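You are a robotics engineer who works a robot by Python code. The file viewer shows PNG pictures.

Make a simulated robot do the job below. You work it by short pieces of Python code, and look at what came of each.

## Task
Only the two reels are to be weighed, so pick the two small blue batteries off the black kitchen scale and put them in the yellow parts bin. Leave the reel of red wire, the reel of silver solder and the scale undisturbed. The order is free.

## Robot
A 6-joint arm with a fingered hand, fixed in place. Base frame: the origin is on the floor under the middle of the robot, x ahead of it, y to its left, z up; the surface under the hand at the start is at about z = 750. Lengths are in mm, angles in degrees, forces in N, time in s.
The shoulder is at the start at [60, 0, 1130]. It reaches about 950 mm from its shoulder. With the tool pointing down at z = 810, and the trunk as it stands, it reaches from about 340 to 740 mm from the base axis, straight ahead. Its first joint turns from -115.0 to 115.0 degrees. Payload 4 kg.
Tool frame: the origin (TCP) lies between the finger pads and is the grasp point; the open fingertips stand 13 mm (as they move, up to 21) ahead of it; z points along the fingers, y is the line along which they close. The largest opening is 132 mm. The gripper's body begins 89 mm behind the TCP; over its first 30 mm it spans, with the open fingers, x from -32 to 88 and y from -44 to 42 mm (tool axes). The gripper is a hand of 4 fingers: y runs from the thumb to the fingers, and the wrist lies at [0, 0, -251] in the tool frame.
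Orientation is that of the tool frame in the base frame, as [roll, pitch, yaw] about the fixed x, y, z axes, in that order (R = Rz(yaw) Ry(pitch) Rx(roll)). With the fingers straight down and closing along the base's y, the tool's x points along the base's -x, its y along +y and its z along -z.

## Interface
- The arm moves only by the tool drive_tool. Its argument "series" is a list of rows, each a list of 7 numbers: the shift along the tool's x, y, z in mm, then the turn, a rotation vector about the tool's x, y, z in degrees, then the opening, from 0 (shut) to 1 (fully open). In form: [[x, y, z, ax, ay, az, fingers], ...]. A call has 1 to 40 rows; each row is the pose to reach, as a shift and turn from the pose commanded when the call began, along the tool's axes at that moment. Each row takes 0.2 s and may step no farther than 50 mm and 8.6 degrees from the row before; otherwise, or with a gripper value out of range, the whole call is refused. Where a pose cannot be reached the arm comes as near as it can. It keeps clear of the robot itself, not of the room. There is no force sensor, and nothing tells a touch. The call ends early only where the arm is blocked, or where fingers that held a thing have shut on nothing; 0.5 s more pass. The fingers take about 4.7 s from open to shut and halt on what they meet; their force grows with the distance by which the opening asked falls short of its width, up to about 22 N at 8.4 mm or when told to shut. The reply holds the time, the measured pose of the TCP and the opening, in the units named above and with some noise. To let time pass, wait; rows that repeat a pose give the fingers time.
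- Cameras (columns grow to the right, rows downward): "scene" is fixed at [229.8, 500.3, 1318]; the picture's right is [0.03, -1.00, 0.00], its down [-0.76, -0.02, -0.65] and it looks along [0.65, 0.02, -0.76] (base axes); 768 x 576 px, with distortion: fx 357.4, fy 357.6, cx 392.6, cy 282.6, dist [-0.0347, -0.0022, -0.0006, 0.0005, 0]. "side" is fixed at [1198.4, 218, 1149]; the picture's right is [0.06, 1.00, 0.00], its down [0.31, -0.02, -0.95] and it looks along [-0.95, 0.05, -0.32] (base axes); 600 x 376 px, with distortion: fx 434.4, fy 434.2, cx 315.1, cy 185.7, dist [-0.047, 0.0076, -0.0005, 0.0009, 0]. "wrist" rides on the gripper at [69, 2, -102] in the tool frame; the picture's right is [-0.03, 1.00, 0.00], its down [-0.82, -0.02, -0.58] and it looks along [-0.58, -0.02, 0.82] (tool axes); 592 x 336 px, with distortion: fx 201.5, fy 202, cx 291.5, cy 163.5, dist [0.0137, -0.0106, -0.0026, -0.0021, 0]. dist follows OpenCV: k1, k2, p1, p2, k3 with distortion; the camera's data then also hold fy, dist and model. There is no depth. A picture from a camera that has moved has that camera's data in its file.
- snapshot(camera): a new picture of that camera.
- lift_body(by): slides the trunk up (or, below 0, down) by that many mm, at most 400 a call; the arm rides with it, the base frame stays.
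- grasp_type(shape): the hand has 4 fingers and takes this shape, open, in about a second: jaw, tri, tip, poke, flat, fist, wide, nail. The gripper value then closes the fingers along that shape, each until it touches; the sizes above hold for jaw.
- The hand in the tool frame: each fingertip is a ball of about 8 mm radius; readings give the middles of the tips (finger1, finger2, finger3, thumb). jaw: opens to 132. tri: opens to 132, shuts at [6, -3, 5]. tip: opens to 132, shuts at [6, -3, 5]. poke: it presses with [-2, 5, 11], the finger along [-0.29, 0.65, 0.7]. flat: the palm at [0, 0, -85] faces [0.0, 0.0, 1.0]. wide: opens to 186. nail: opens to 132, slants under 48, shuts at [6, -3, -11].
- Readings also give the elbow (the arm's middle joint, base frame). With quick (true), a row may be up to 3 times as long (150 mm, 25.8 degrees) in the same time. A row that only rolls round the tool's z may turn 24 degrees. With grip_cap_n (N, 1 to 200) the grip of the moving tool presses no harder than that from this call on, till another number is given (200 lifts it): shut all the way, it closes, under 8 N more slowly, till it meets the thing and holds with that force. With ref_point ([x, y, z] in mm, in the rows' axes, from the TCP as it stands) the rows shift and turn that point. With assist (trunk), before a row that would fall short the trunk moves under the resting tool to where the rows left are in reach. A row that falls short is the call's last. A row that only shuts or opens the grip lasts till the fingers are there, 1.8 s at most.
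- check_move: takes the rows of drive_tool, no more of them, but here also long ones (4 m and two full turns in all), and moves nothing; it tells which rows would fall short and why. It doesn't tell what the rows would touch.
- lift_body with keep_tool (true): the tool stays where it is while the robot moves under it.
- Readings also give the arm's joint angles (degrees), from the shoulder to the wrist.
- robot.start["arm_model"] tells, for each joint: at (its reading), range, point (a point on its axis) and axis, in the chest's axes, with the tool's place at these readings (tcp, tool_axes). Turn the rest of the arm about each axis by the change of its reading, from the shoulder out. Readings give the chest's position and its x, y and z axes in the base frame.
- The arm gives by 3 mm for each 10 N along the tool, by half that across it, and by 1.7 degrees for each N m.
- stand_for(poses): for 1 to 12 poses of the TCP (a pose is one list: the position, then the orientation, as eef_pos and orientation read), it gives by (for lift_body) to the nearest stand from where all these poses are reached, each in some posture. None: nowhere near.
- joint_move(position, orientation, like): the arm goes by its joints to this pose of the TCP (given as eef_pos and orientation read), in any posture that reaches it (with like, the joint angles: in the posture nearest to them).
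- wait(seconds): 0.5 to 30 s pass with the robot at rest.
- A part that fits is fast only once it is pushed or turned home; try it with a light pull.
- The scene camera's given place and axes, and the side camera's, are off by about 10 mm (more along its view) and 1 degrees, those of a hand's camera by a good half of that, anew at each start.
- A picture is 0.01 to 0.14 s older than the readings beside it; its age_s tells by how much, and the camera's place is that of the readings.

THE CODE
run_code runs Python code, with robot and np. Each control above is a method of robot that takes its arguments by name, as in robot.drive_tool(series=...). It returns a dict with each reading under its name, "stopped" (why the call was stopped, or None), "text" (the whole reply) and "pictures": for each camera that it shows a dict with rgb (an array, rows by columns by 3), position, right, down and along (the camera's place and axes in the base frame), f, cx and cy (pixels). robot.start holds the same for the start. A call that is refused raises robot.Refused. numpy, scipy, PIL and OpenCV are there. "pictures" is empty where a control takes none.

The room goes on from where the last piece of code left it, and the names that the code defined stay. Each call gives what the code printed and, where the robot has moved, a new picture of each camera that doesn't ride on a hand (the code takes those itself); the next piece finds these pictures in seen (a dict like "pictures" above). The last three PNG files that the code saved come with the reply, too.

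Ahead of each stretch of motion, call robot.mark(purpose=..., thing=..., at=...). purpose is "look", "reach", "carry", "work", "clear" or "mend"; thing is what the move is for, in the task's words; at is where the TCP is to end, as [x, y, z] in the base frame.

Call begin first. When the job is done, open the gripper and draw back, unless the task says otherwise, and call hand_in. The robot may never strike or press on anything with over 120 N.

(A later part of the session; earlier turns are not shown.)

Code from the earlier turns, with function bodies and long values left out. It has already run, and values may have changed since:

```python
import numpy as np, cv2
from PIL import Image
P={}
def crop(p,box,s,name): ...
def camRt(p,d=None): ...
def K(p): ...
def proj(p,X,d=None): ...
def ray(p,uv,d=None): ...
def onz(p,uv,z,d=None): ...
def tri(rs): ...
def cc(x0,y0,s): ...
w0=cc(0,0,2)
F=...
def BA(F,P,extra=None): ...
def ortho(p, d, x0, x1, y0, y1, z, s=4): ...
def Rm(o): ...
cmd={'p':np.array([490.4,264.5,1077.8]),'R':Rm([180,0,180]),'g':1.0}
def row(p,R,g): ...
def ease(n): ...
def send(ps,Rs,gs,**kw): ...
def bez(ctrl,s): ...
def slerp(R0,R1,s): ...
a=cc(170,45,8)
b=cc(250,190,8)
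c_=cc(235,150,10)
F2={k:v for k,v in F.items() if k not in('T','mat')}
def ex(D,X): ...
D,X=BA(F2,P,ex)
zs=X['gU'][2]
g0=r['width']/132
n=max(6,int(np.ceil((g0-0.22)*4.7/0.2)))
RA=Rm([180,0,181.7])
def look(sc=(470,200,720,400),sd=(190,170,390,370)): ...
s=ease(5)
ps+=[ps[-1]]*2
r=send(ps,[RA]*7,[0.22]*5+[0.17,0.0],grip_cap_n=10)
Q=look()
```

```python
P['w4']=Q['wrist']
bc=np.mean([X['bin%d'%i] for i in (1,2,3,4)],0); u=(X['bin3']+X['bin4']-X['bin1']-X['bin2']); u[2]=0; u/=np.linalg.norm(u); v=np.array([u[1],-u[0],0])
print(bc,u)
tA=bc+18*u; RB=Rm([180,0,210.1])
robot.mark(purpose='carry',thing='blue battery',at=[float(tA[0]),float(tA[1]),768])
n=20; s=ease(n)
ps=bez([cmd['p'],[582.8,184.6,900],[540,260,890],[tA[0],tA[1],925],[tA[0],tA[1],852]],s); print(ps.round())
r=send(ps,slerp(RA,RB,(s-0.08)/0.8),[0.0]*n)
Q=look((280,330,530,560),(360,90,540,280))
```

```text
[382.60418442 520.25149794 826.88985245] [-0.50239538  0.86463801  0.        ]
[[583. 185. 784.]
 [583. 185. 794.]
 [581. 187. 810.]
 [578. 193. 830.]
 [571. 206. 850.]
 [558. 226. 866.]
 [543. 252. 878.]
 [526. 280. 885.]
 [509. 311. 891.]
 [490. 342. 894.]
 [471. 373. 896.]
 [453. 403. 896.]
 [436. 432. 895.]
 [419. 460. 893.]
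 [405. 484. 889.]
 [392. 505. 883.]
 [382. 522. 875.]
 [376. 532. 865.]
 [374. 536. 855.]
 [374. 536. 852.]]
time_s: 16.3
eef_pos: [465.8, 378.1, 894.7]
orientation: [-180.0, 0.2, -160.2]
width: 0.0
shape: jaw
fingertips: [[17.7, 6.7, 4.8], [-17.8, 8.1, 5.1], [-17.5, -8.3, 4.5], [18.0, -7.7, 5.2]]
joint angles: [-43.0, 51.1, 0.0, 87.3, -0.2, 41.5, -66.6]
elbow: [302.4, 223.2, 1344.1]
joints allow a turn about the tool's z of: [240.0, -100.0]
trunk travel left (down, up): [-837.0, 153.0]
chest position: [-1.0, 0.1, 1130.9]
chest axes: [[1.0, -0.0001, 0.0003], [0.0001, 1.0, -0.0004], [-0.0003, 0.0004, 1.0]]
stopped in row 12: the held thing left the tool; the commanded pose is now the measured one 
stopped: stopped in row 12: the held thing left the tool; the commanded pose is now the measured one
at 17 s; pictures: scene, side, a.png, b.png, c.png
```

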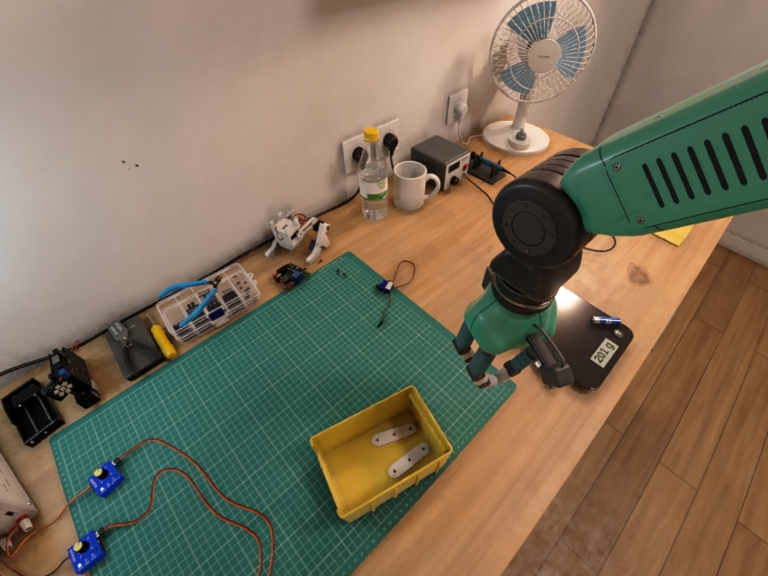

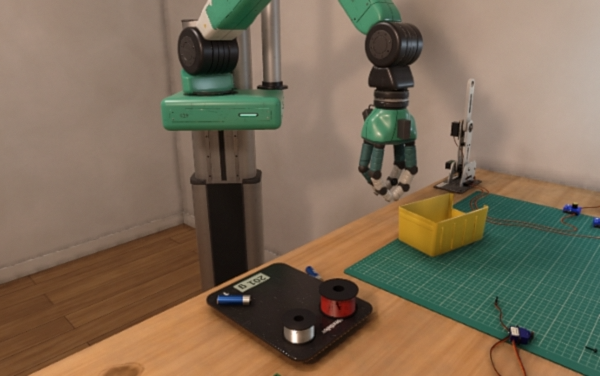

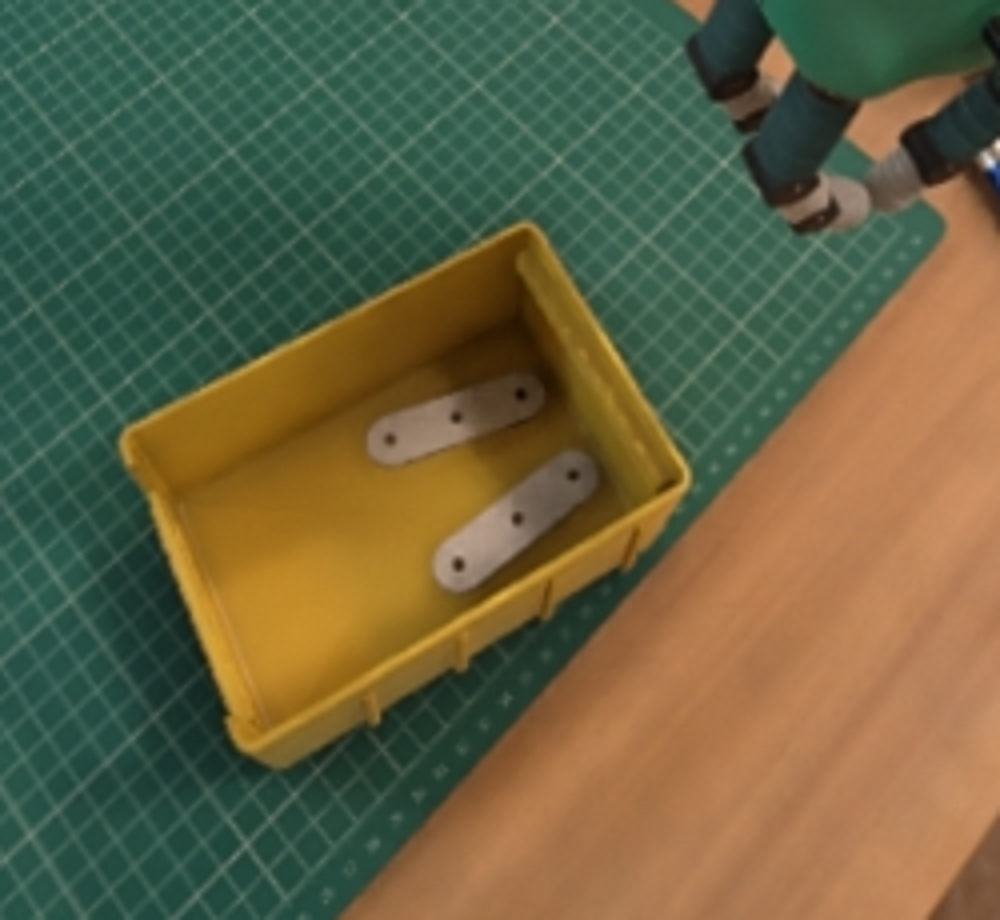

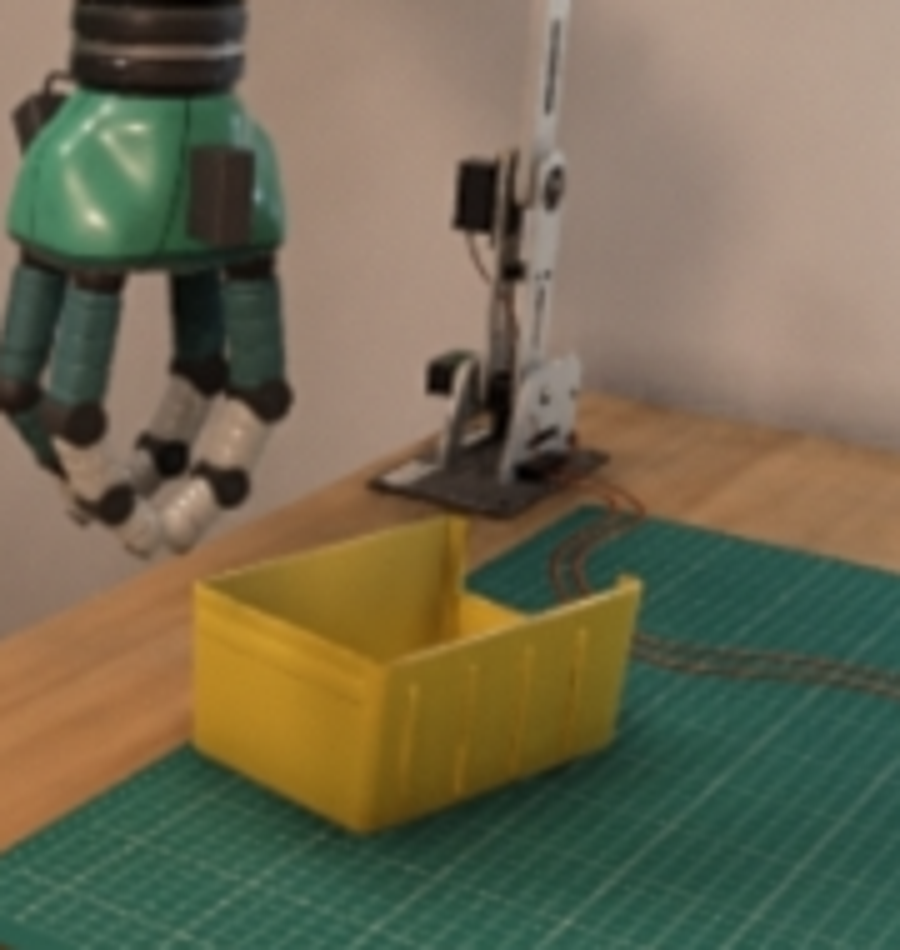

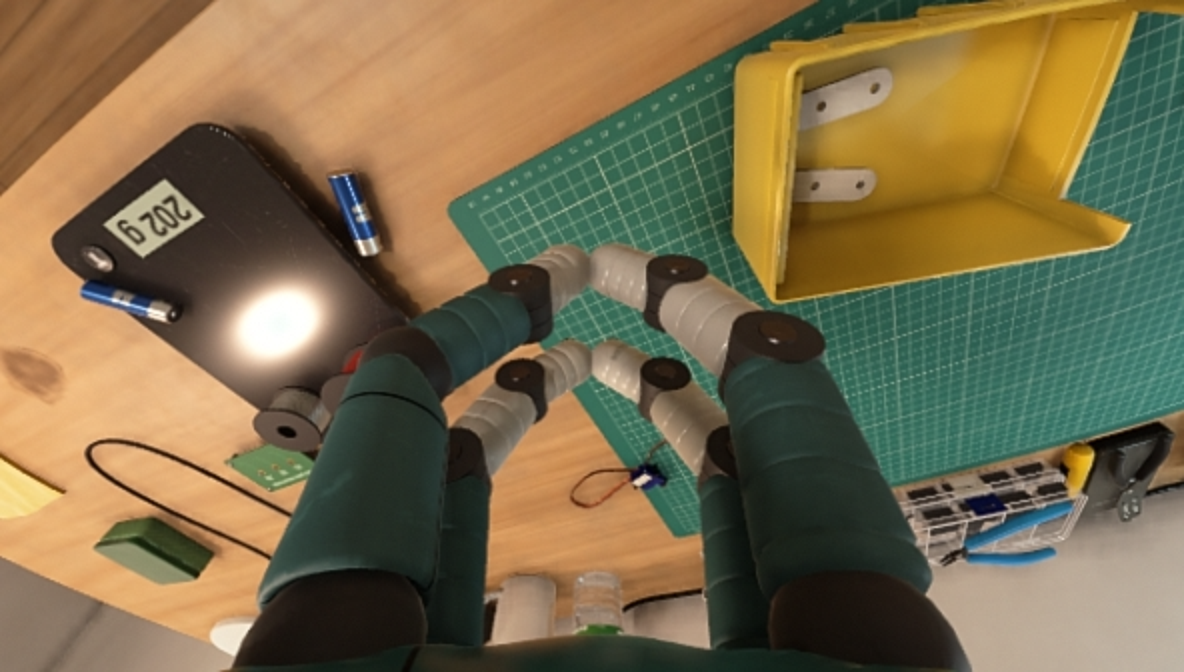

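```python
import os; print(os.listdir('.'))
cmd['p']=np.array(r['eef_pos'],float); cmd['R']=Rm(r['orientation'])
P['w5a']=Q['wrist']
Q={c:robot.snapshot(camera=c)['pictures'][c] for c in ['scene','side','wrist']}
P['w5']=Q['wrist']
crop(P['w4'],(235,105,355,205),10,'a.png')
crop(P['w5'],(15,50,245,235),5,'b.png')
crop(Q['side'],(195,250,385,370),6,'c.png')
```

```text
['now.json', '.link', '.new', 'a.png', '.mark', 'c.png', '.shown', 'printed.txt', 'pics', 'b.png']
at 17 s; pictures: a.png, b.png, c.png
```

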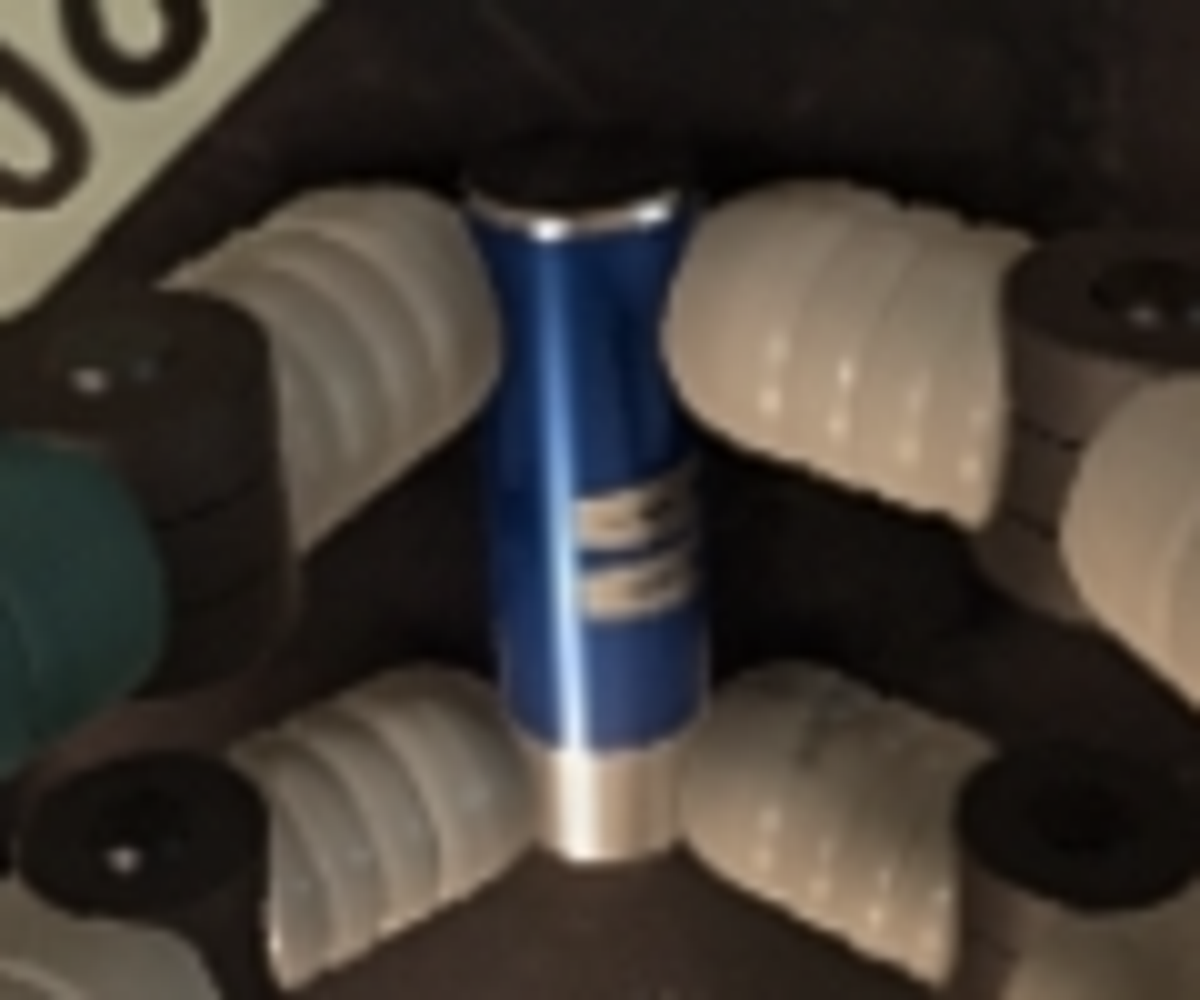

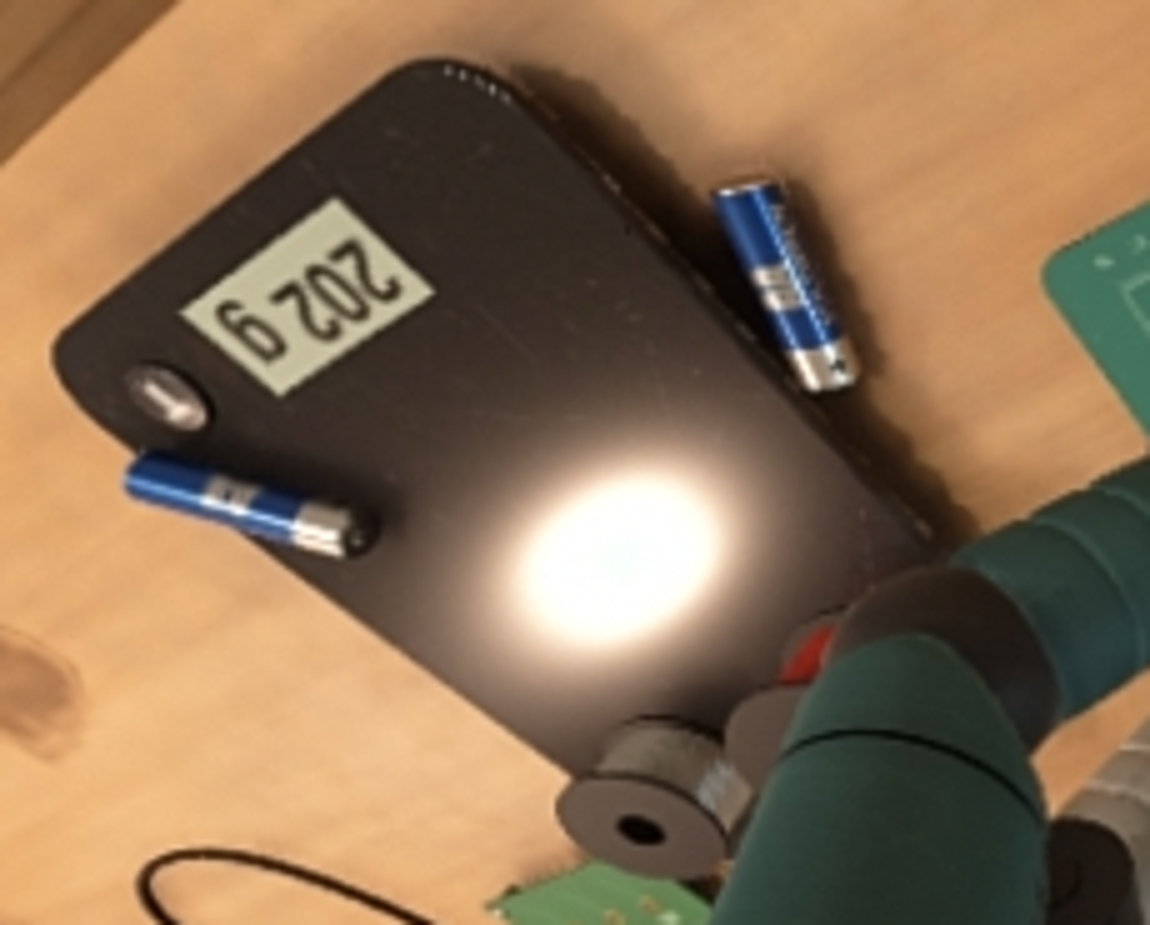

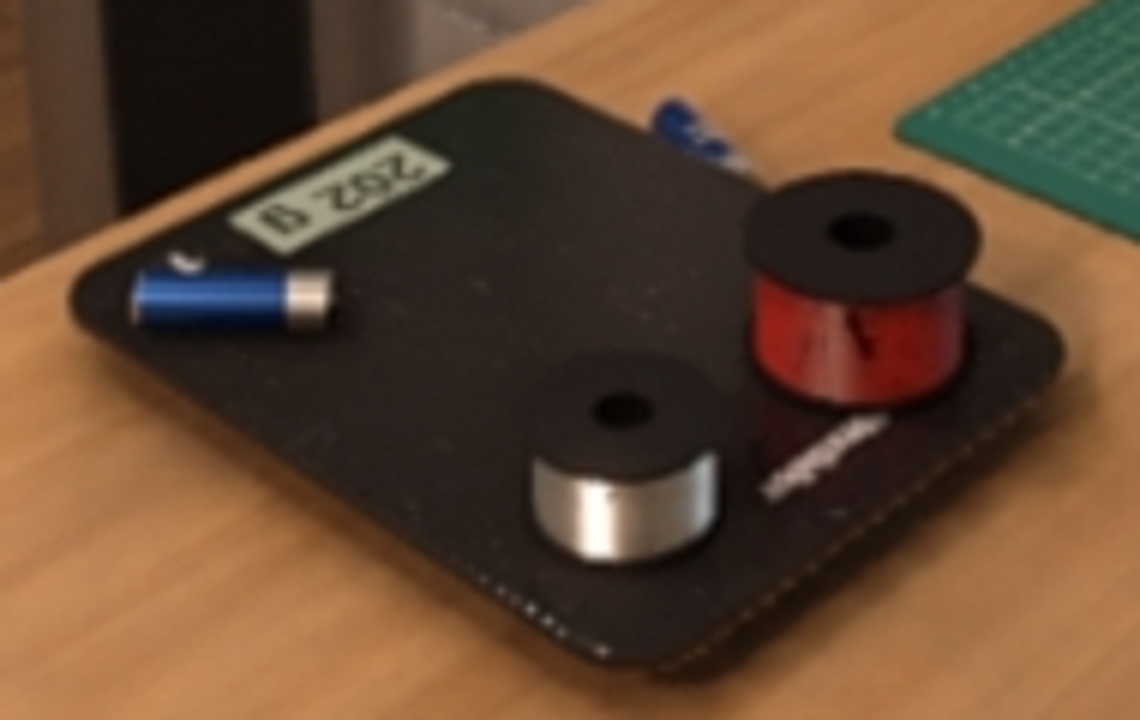

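```python
from scipy.ndimage import map_coordinates
def edgefit(p,A,B,inside,f0=.12,f1=.88):
    g=p['rgb'].astype(float).mean(2); A=np.array(A);B=np.array(B); d=(B-A)/np.linalg.norm(B-A); nn=np.array([-d[1],d[0]])
    if nn@(inside-A)>0: nn=-nn
    pts=[]; o=np.linspace(-2.5,2.5,51)
    for t in np.linspace(f0,f1,30):
        c=A+(B-A)*t; q=c+o[:,None]*nn; val=map_coordinates(g,[q[:,1],q[:,0]],order=1)
        if val[0]>165 and val[-1]<85:
            h=(val[0]+val[-1])/2; i=np.argmax(val<h); pts.append(c+nn*np.interp(h,[val[i],val[i-1]],[o[i],o[i-1]]))
    if len(pts)<10: return None
    pts=np.array(pts); m=pts.mean(0); w=np.linalg.svd(pts-m)[2][1]; return np.r_[w,-w@m]
ks=['gU','gL','2L','2U']
for c in ['w2','w3','w4','w5']:
    uv=proj(P[c],[X[k] for k in ks],D['wrist']); uv0=uv.copy()
    for it in range(3):
        Ls=[edgefit(P[c],uv[i],uv[(i+1)%4],uv.mean(0)) for i in range(4)]
        for i in range(4):
            if Ls[i] is not None and Ls[i-1] is not None:
                h=np.cross(Ls[i],Ls[i-1]); uv[i]=h[:2]/h[2]; F2[ks[i]][c]=tuple(uv[i])
    print(c,(uv-uv0).round(2).tolist())
e5=cc(15,50,5)
for k,q in zip(ks,[(280,398),(178,314),(336,196),(436,292)]):
    print(k,F2[k].get('w5'),e5(*q)); F2[k].setdefault('w5',e5(*q))
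F2['sil']['w5']=e5(640,830); F2['sil']['w3']=w0(644,503); F2['sil']['w4']=w0(651,552)
F2['bin1']['w5']=w0(777,300); F2['bin2']['w5']=w0(792,62); F2['bin4']['w5']=w0(1124,238)
D,X=BA(F2,P,ex); print(np.round(ex(D,X),1))
for k in F2: print(k,[ (c,(proj(P[c],X[k],D['wrist' if c[0]=='w' else c])[0]-uv).round(1).tolist()) for c,uv in F2[k].items()])
Image.fromarray(np.hstack([ortho(P['w5'],D['wrist'],470,600,190,320,z,5) for z in [755.5,767]])).save('a.png')
Image.fromarray(np.hstack([ortho(P['w5a'],D['wrist'],470,600,190,320,755.5,5),ortho(Q['side'],D['side'],470,600,190,320,755.5,5)])).save('b.png')
crop(P['w5'],(150,75,210,140),15,'c.png')
```

```text
w2 [[0.63, -0.12], [0.05, 0.11], [-0.07, 0.61], [-0.36, 0.22]]
w3 [[-0.42, -0.7], [-1.47, -0.62], [0.0, 0.0], [0.0, 0.0]]
w4 [[0.0, 0.0], [0.0, 0.0], [0.0, 0.0], [0.0, 0.0]]
w5 [[-0.37, -0.28], [-0.81, -0.29], [-0.88, -0.37], [-0.99, -0.45]]
gU (np.float64(70.28700067957868), np.float64(128.63077538207324)) (70.5, 129.1)
gL (np.float64(50.48541735707509), np.float64(112.024100906285)) (50.1, 112.3)
2L (np.float64(81.47054642132058), np.float64(88.9516828865049)) (81.7, 88.7)
2U (np.float64(101.54003217321697), np.float64(107.9868099902649)) (101.7, 107.9)
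cost 43.83417011369578
scene [ 7.58 -2.61 11.11 -0.62  0.33 -0.13] [2.49 2.91 2.5  0.29 0.22 0.16]
side [-1.98 -3.9  -5.21  0.4   0.77  0.76] [2.44 3.48 2.53 0.27 0.18 0.2 ]
wrist [-2.4  -4.73 -4.84  0.16 -0.01  0.52] [0.34 0.52 0.88 0.08 0.06 0.07]
red [641.5 274.6 802.6] [1.  0.7 1. ]
sil [702.  214.7 794.1] [1.  0.5 0.9]
gU [592.6 124.  766.8] [0.8 0.5 1. ]
gL [575.2 107.3 766.9] [0.8 0.5 1. ]
2L [532.7 150.2 766.9] [0.7 0.4 1. ]
2U [549.8 167.4 766.9] [0.7 0.4 1. ]
Ac [582.6 184.6 774.9] [0.9 0.6 1.1]
Bc [626.7 115.5 774.9] [1.  0.6 1.1]
bin1 [463.7 475.5 829. ] [0.9 0.9 1.4]
bin2 [378.5 424.4 828.4] [0.7 0.7 1.4]
bin3 [300.2 557.2 829. ] [1.1 1.5 1.6]
bin4 [385.1 606.8 830.1] [0.8 1.6 1.3]
pcb1 [821.3 129.7 759. ] [4.1 1.2 2.8]
pcb2 [861.9 166.7 758.6] [4.1 0.9 2.6]
pcb3 [806.8 223.9 756.9] [3.6 0.8 2.6]
[-0.2 -1.  -0.2  1.4 -0.3 -0.8 -0.3  0.6  1.1 -0.4]
red [('scene', [0.2, -0.0]), ('side', [-0.0, 0.1]), ('wrist', [0.3, -0.0])]
sil [('scene', [0.5, 0.1]), ('side', [-0.5, -0.0]), ('wrist', [0.4, -0.1]), ('w2', [0.5, 0.6]), ('w5', [0.0, 0.2]), ('w3', [0.3, 0.2]), ('w4', [-0.3, -0.9])]
gU [('scene', [-0.1, -0.2]), ('side', [0.9, -0.2]), ('wrist', [0.2, -0.2]), ('w2', [-0.7, -0.1]), ('w3', [0.2, 0.5]), ('w5', [-0.2, -0.2])]
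gL [('scene', [0.3, 0.6]), ('side', [-0.2, 0.1]), ('wrist', [0.1, 0.3]), ('w2', [-0.5, -0.3]), ('w3', [0.7, 0.5]), ('w5', [0.0, -0.2])]
2L [('scene', [-0.5, -0.2]), ('side', [-0.3, 0.1]), ('wrist', [0.2, 0.3]), ('w2', [-0.2, -0.4]), ('w5', [0.0, 0.2])]
2U [('scene', [-0.3, -0.5]), ('side', [0.2, 0.5]), ('wrist', [-0.2, 0.0]), ('w2', [-0.1, -0.3]), ('w5', [-0.1, 0.0])]
Ac [('scene', [0.0, 0.2]), ('side', [-0.0, -0.0]), ('wrist', [0.0, 0.3])]
Bc [('scene', [-0.1, 0.0]), ('side', [-0.2, -0.1]), ('wrist', [0.2, -0.0])]
bin1 [('scene', [-0.1, -0.2]), ('side', [1.0, -0.8]), ('wrist', [0.0, 0.1]), ('w5', [-0.3, -0.5])]
bin2 [('scene', [0.5, -0.1]), ('side', [-0.1, 0.1]), ('w5', [0.3, 0.1])]
bin3 [('scene', [-0.4, -0.1]), ('side', [-1.1, -0.0])]
bin4 [('scene', [0.1, 0.6]), ('side', [0.2, 0.3]), ('w5', [-0.1, 0.2])]
pcb1 [('wrist', [-0.6, 0.1]), ('w2', [0.3, -0.1])]
pcb2 [('wrist', [-0.1, 0.0]), ('w2', [0.1, -0.0])]
pcb3 [('wrist', [0.2, -0.1]), ('w2', [-0.1, 0.1])]
at 17 s; pictures: a.png, b.png, c.png
```

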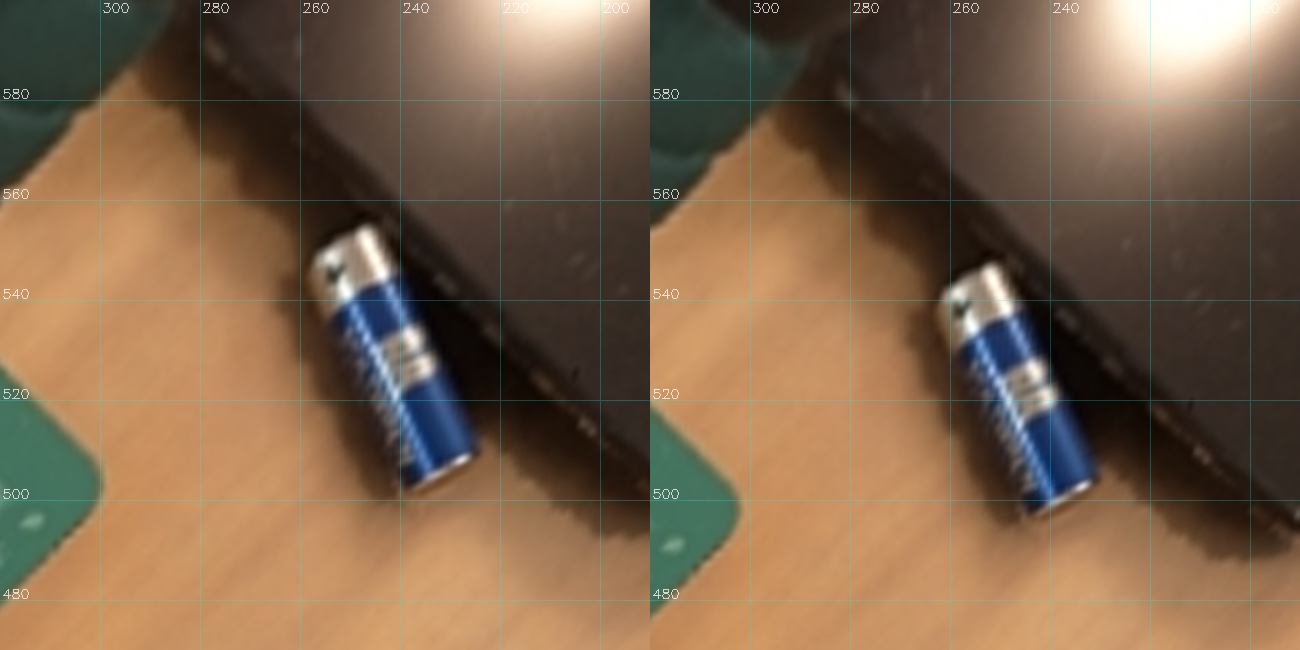

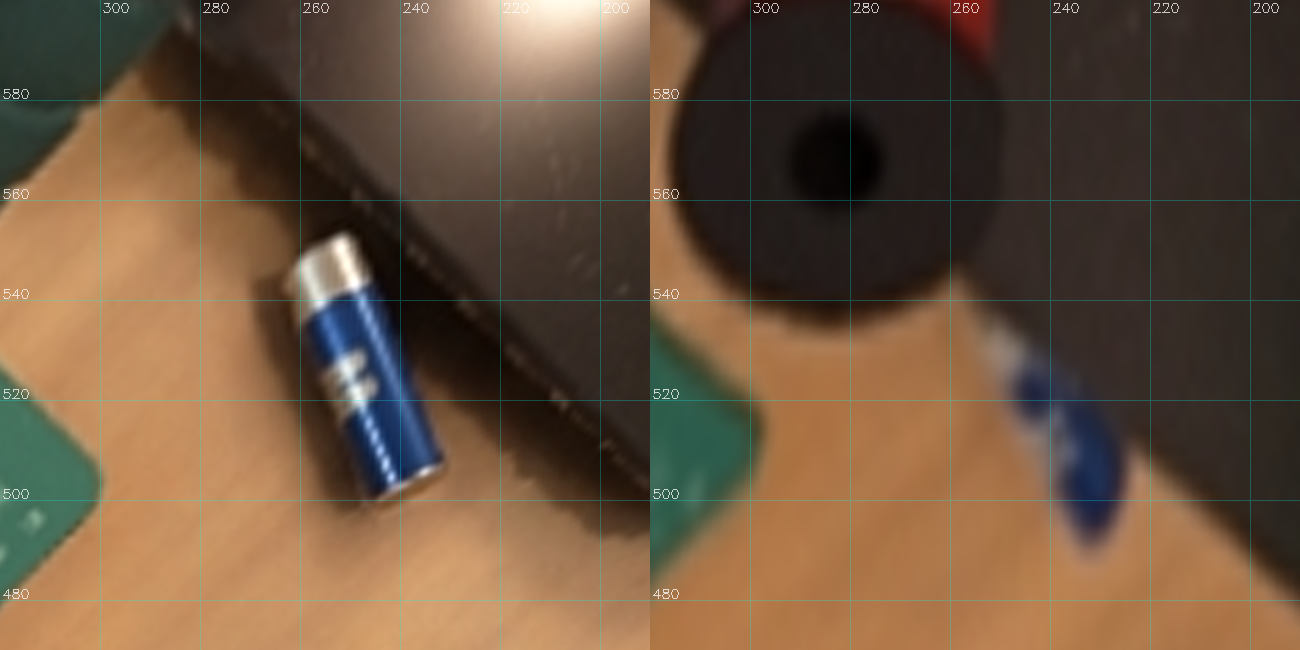

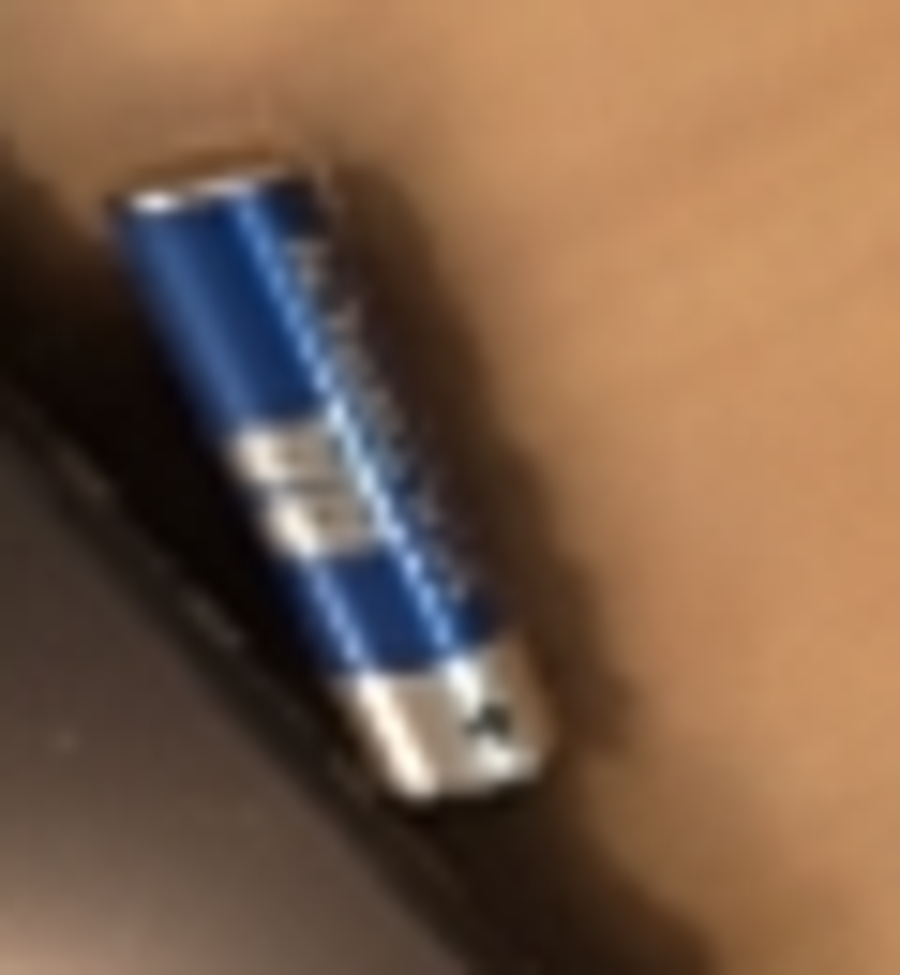

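```python
import time
Q={c:robot.snapshot(camera=c)['pictures'][c] for c in ['scene','side','wrist']}
time.sleep(1.0)
rr=robot.snapshot(camera='wrist'); print(rr['text']); P['w6']=rr['pictures']['wrist']
Image.fromarray(np.hstack([ortho(p,D['wrist'],470,600,190,320,755.5,5) for p in [Q['wrist'],P['w6']]])).save('a.png')
crop(Q['side'],(280,250,340,300),15,'b.png')
im=P['w6']['rgb'][55:165,100:230].astype(float); im=(255*(im/255)**0.55).astype('u1'); Image.fromarray(im).resize((1170,990),Image.BICUBIC).save('c.png')
```

```text
taken
at 17 s; pictures: a.png, b.png, c.png
```

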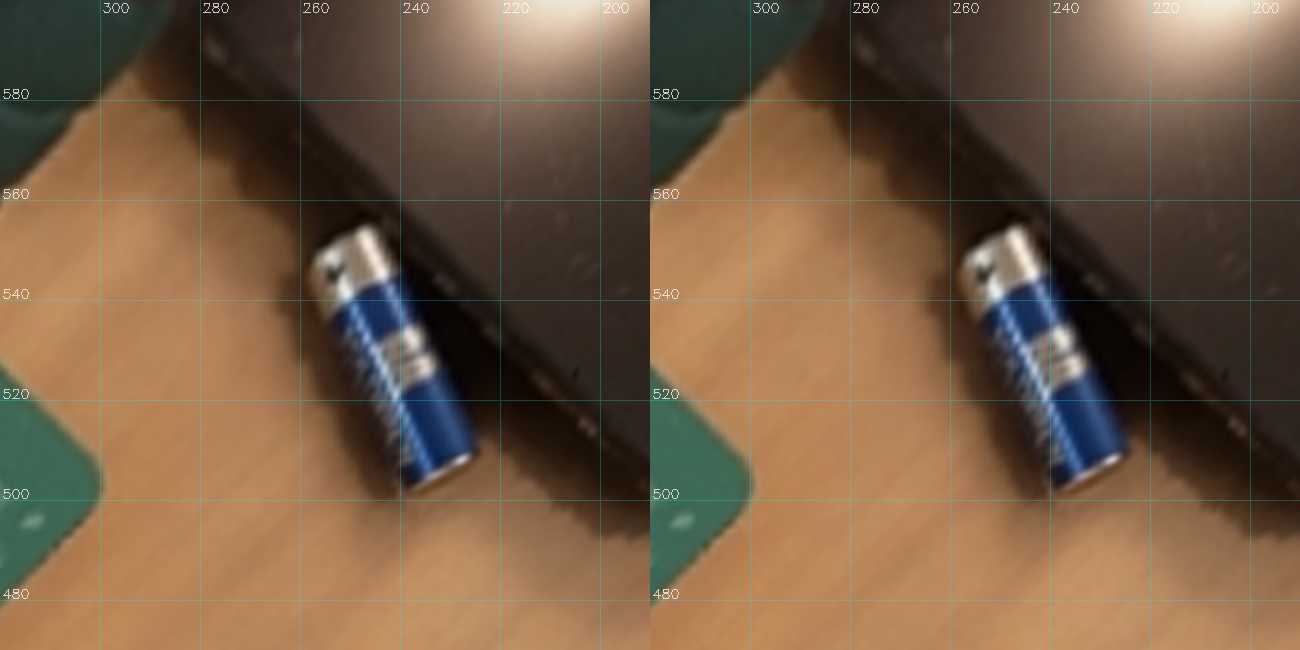

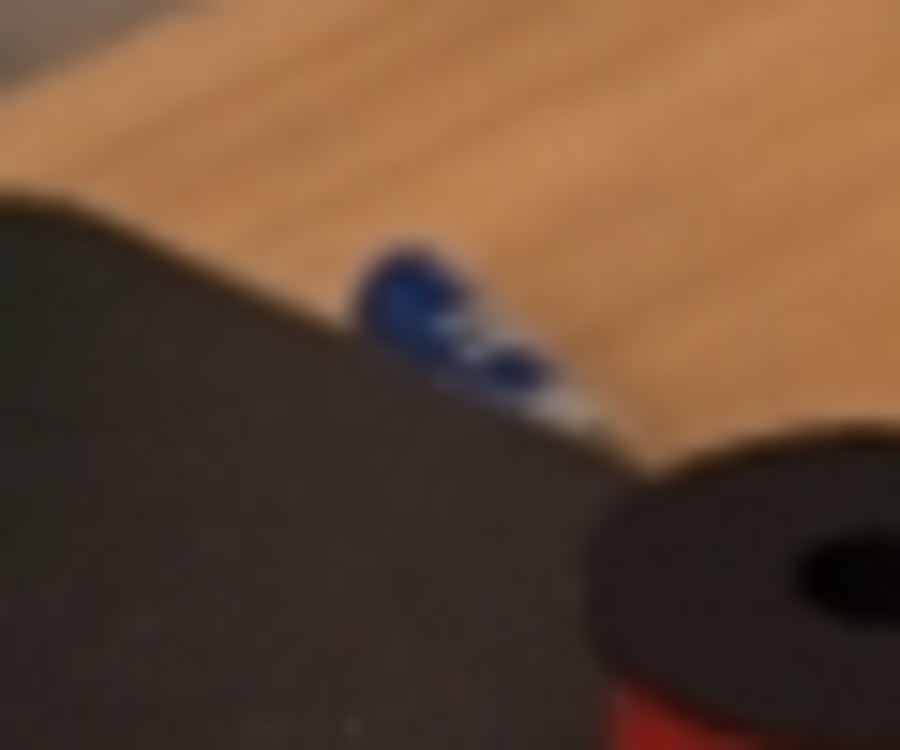

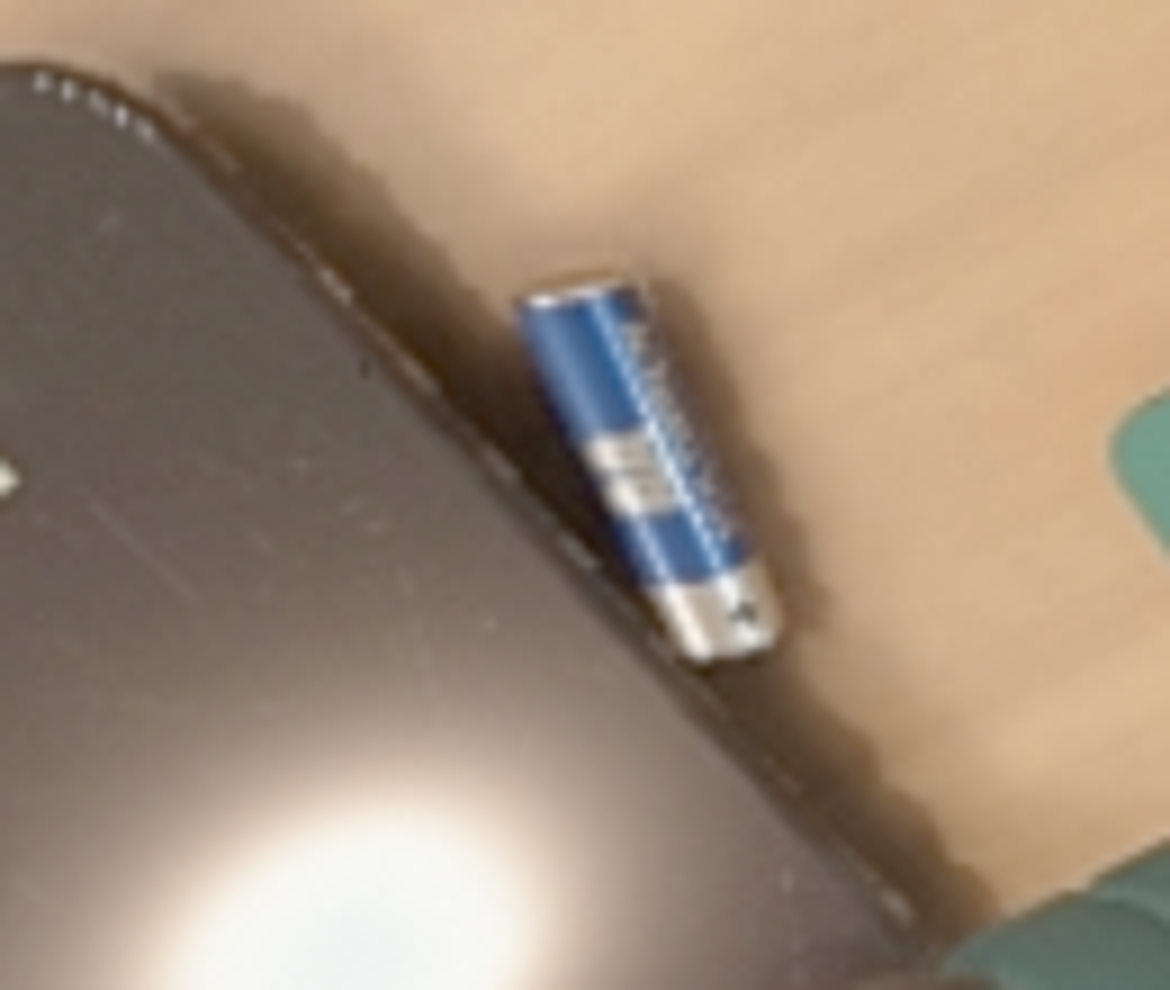

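```python
robot.mark(purpose='mend',thing='blue battery',at=[503,240,850])
n=16; s=ease(n); R1=Rm([180,0,115])
r=send(bez([cmd['p'],[500,255,885],[503,240,850]],s),slerp(cmd['R'],R1,s),[0.0]*n)
Q=look((440,230,680,430),(200,140,400,340)); P['w7']=Q['wrist']
```

```text
time_s: 20.2
eef_pos: [503.1, 240.5, 850.8]
orientation: [179.8, -0.1, 115.2]
width: 0.9
shape: jaw
fingertips: [[17.9, 5.0, 4.3], [-18.1, 7.3, 3.2], [-18.5, -6.2, 4.3], [18.0, -7.7, 5.2]]
joint angles: [-28.4, 50.9, 0.0, 100.2, 0.2, 28.7, 3.0]
elbow: [347.7, 156.6, 1346.4]
joints allow a turn about the tool's z of: [170.0, -170.0]
trunk travel left (down, up): [-837.0, 153.0]
chest position: [-0.6, -0.2, 1130.9]
chest axes: [[1.0, 0.0, -0.0001], [0.0, 1.0, 0.0], [0.0001, 0.0, 1.0]] 
stopped: None
at 20 s; pictures: scene, side, a.png, b.png, c.png
```

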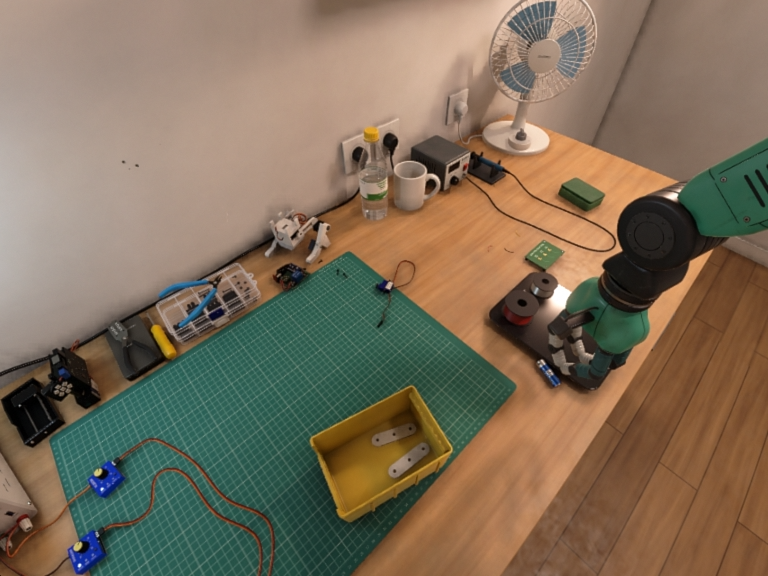

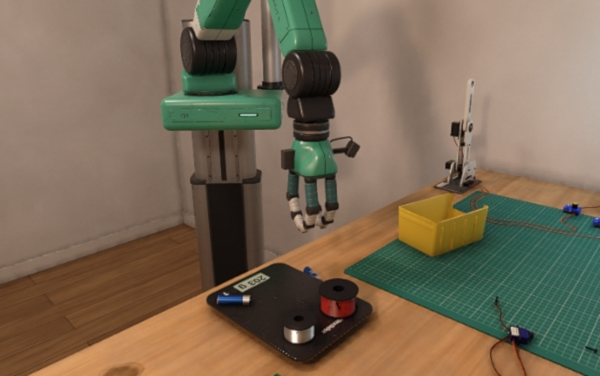

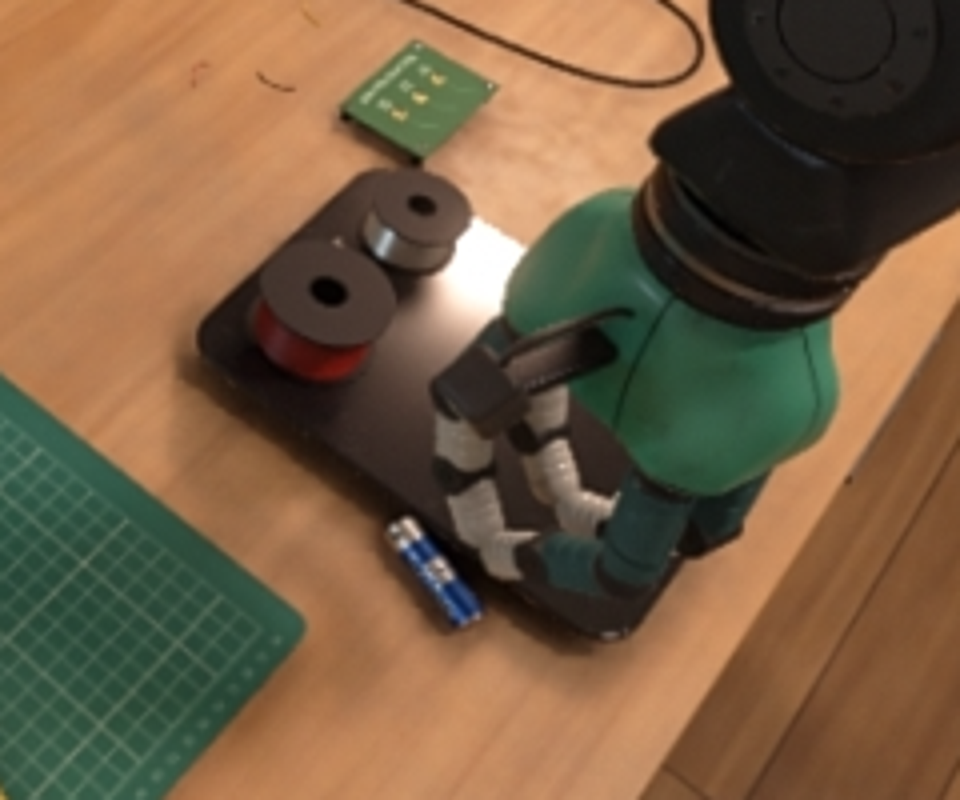

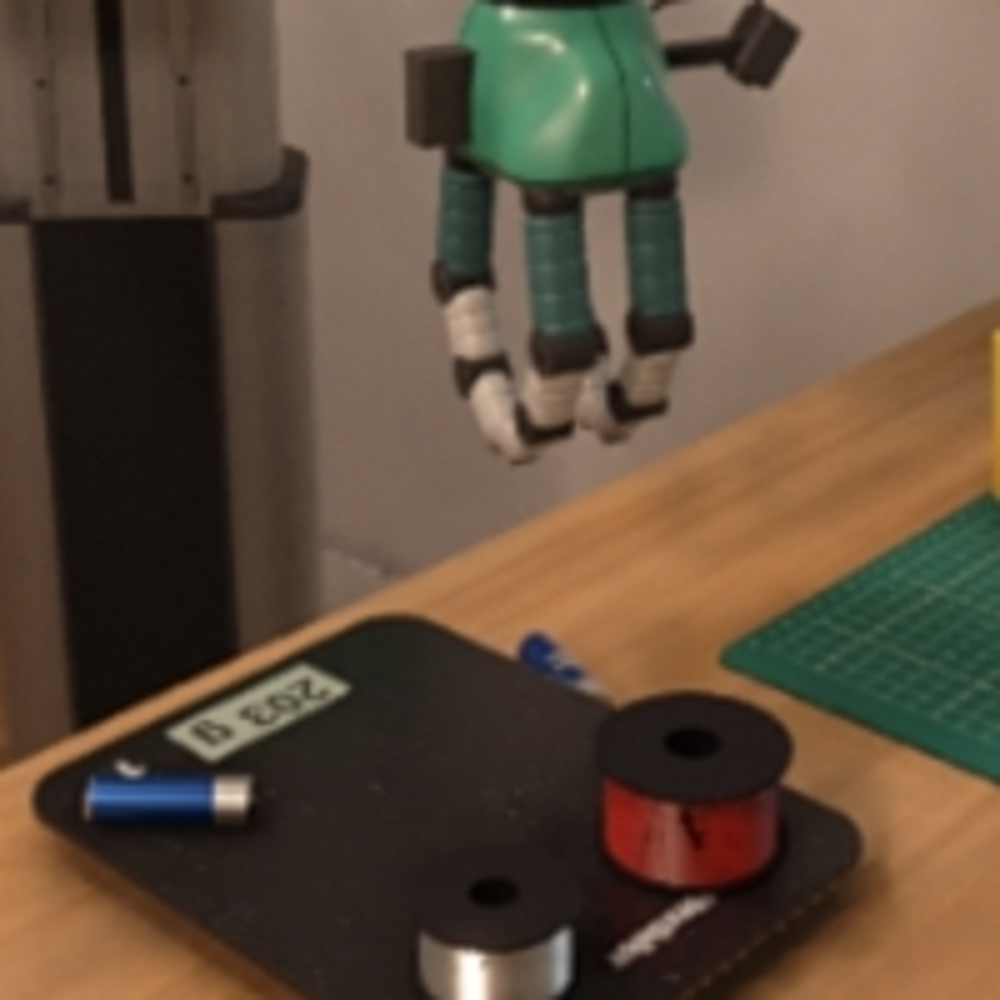

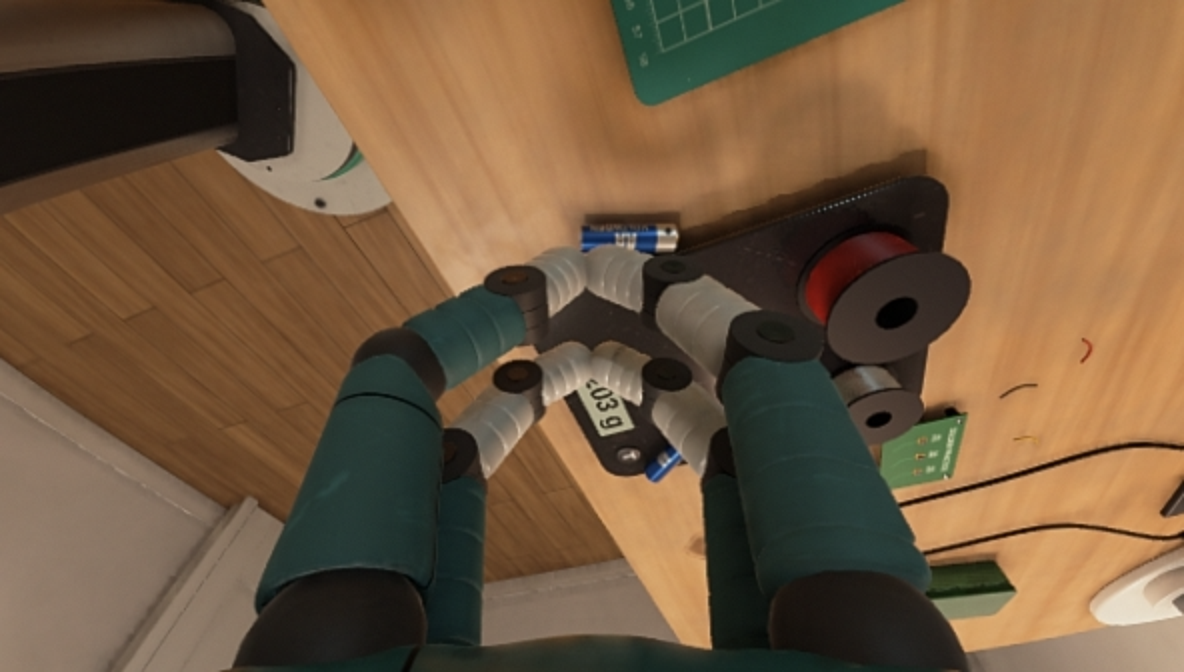

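```python
F2['red']['w7']=w0(896,312); F2['sil']['w7']=w0(878,418.5); F2['gU']['w7']=w0(634,429); F2['gL']['w7']=w0(601,437)
crop(P['w7'],(280,0,400,140),8,'a.png')
crop(P['w6'],(215,60,315,140),10,'b.png')
crop(P['w4'],(492,0,592,80),10,'c.png')
for z in [744,746,748,750,752]:
    print(z,[onz(P[c],uv,z,D['wrist']).round(1)[:2] for c,uv in [('w7',w0(662,54)),('w6',w0(479,211))]])
```

```text
744 [array([503.6, 317.8]), array([503. , 316.9])]
746 [array([503.3, 317.7]), array([502.1, 317.2])]
748 [array([503. , 317.7]), array([501.3, 317.5])]
750 [array([502.7, 317.6]), array([500.4, 317.7])]
752 [array([502.4, 317.5]), array([499.6, 318. ])]
at 20 s; pictures: a.png, b.png, c.png
```

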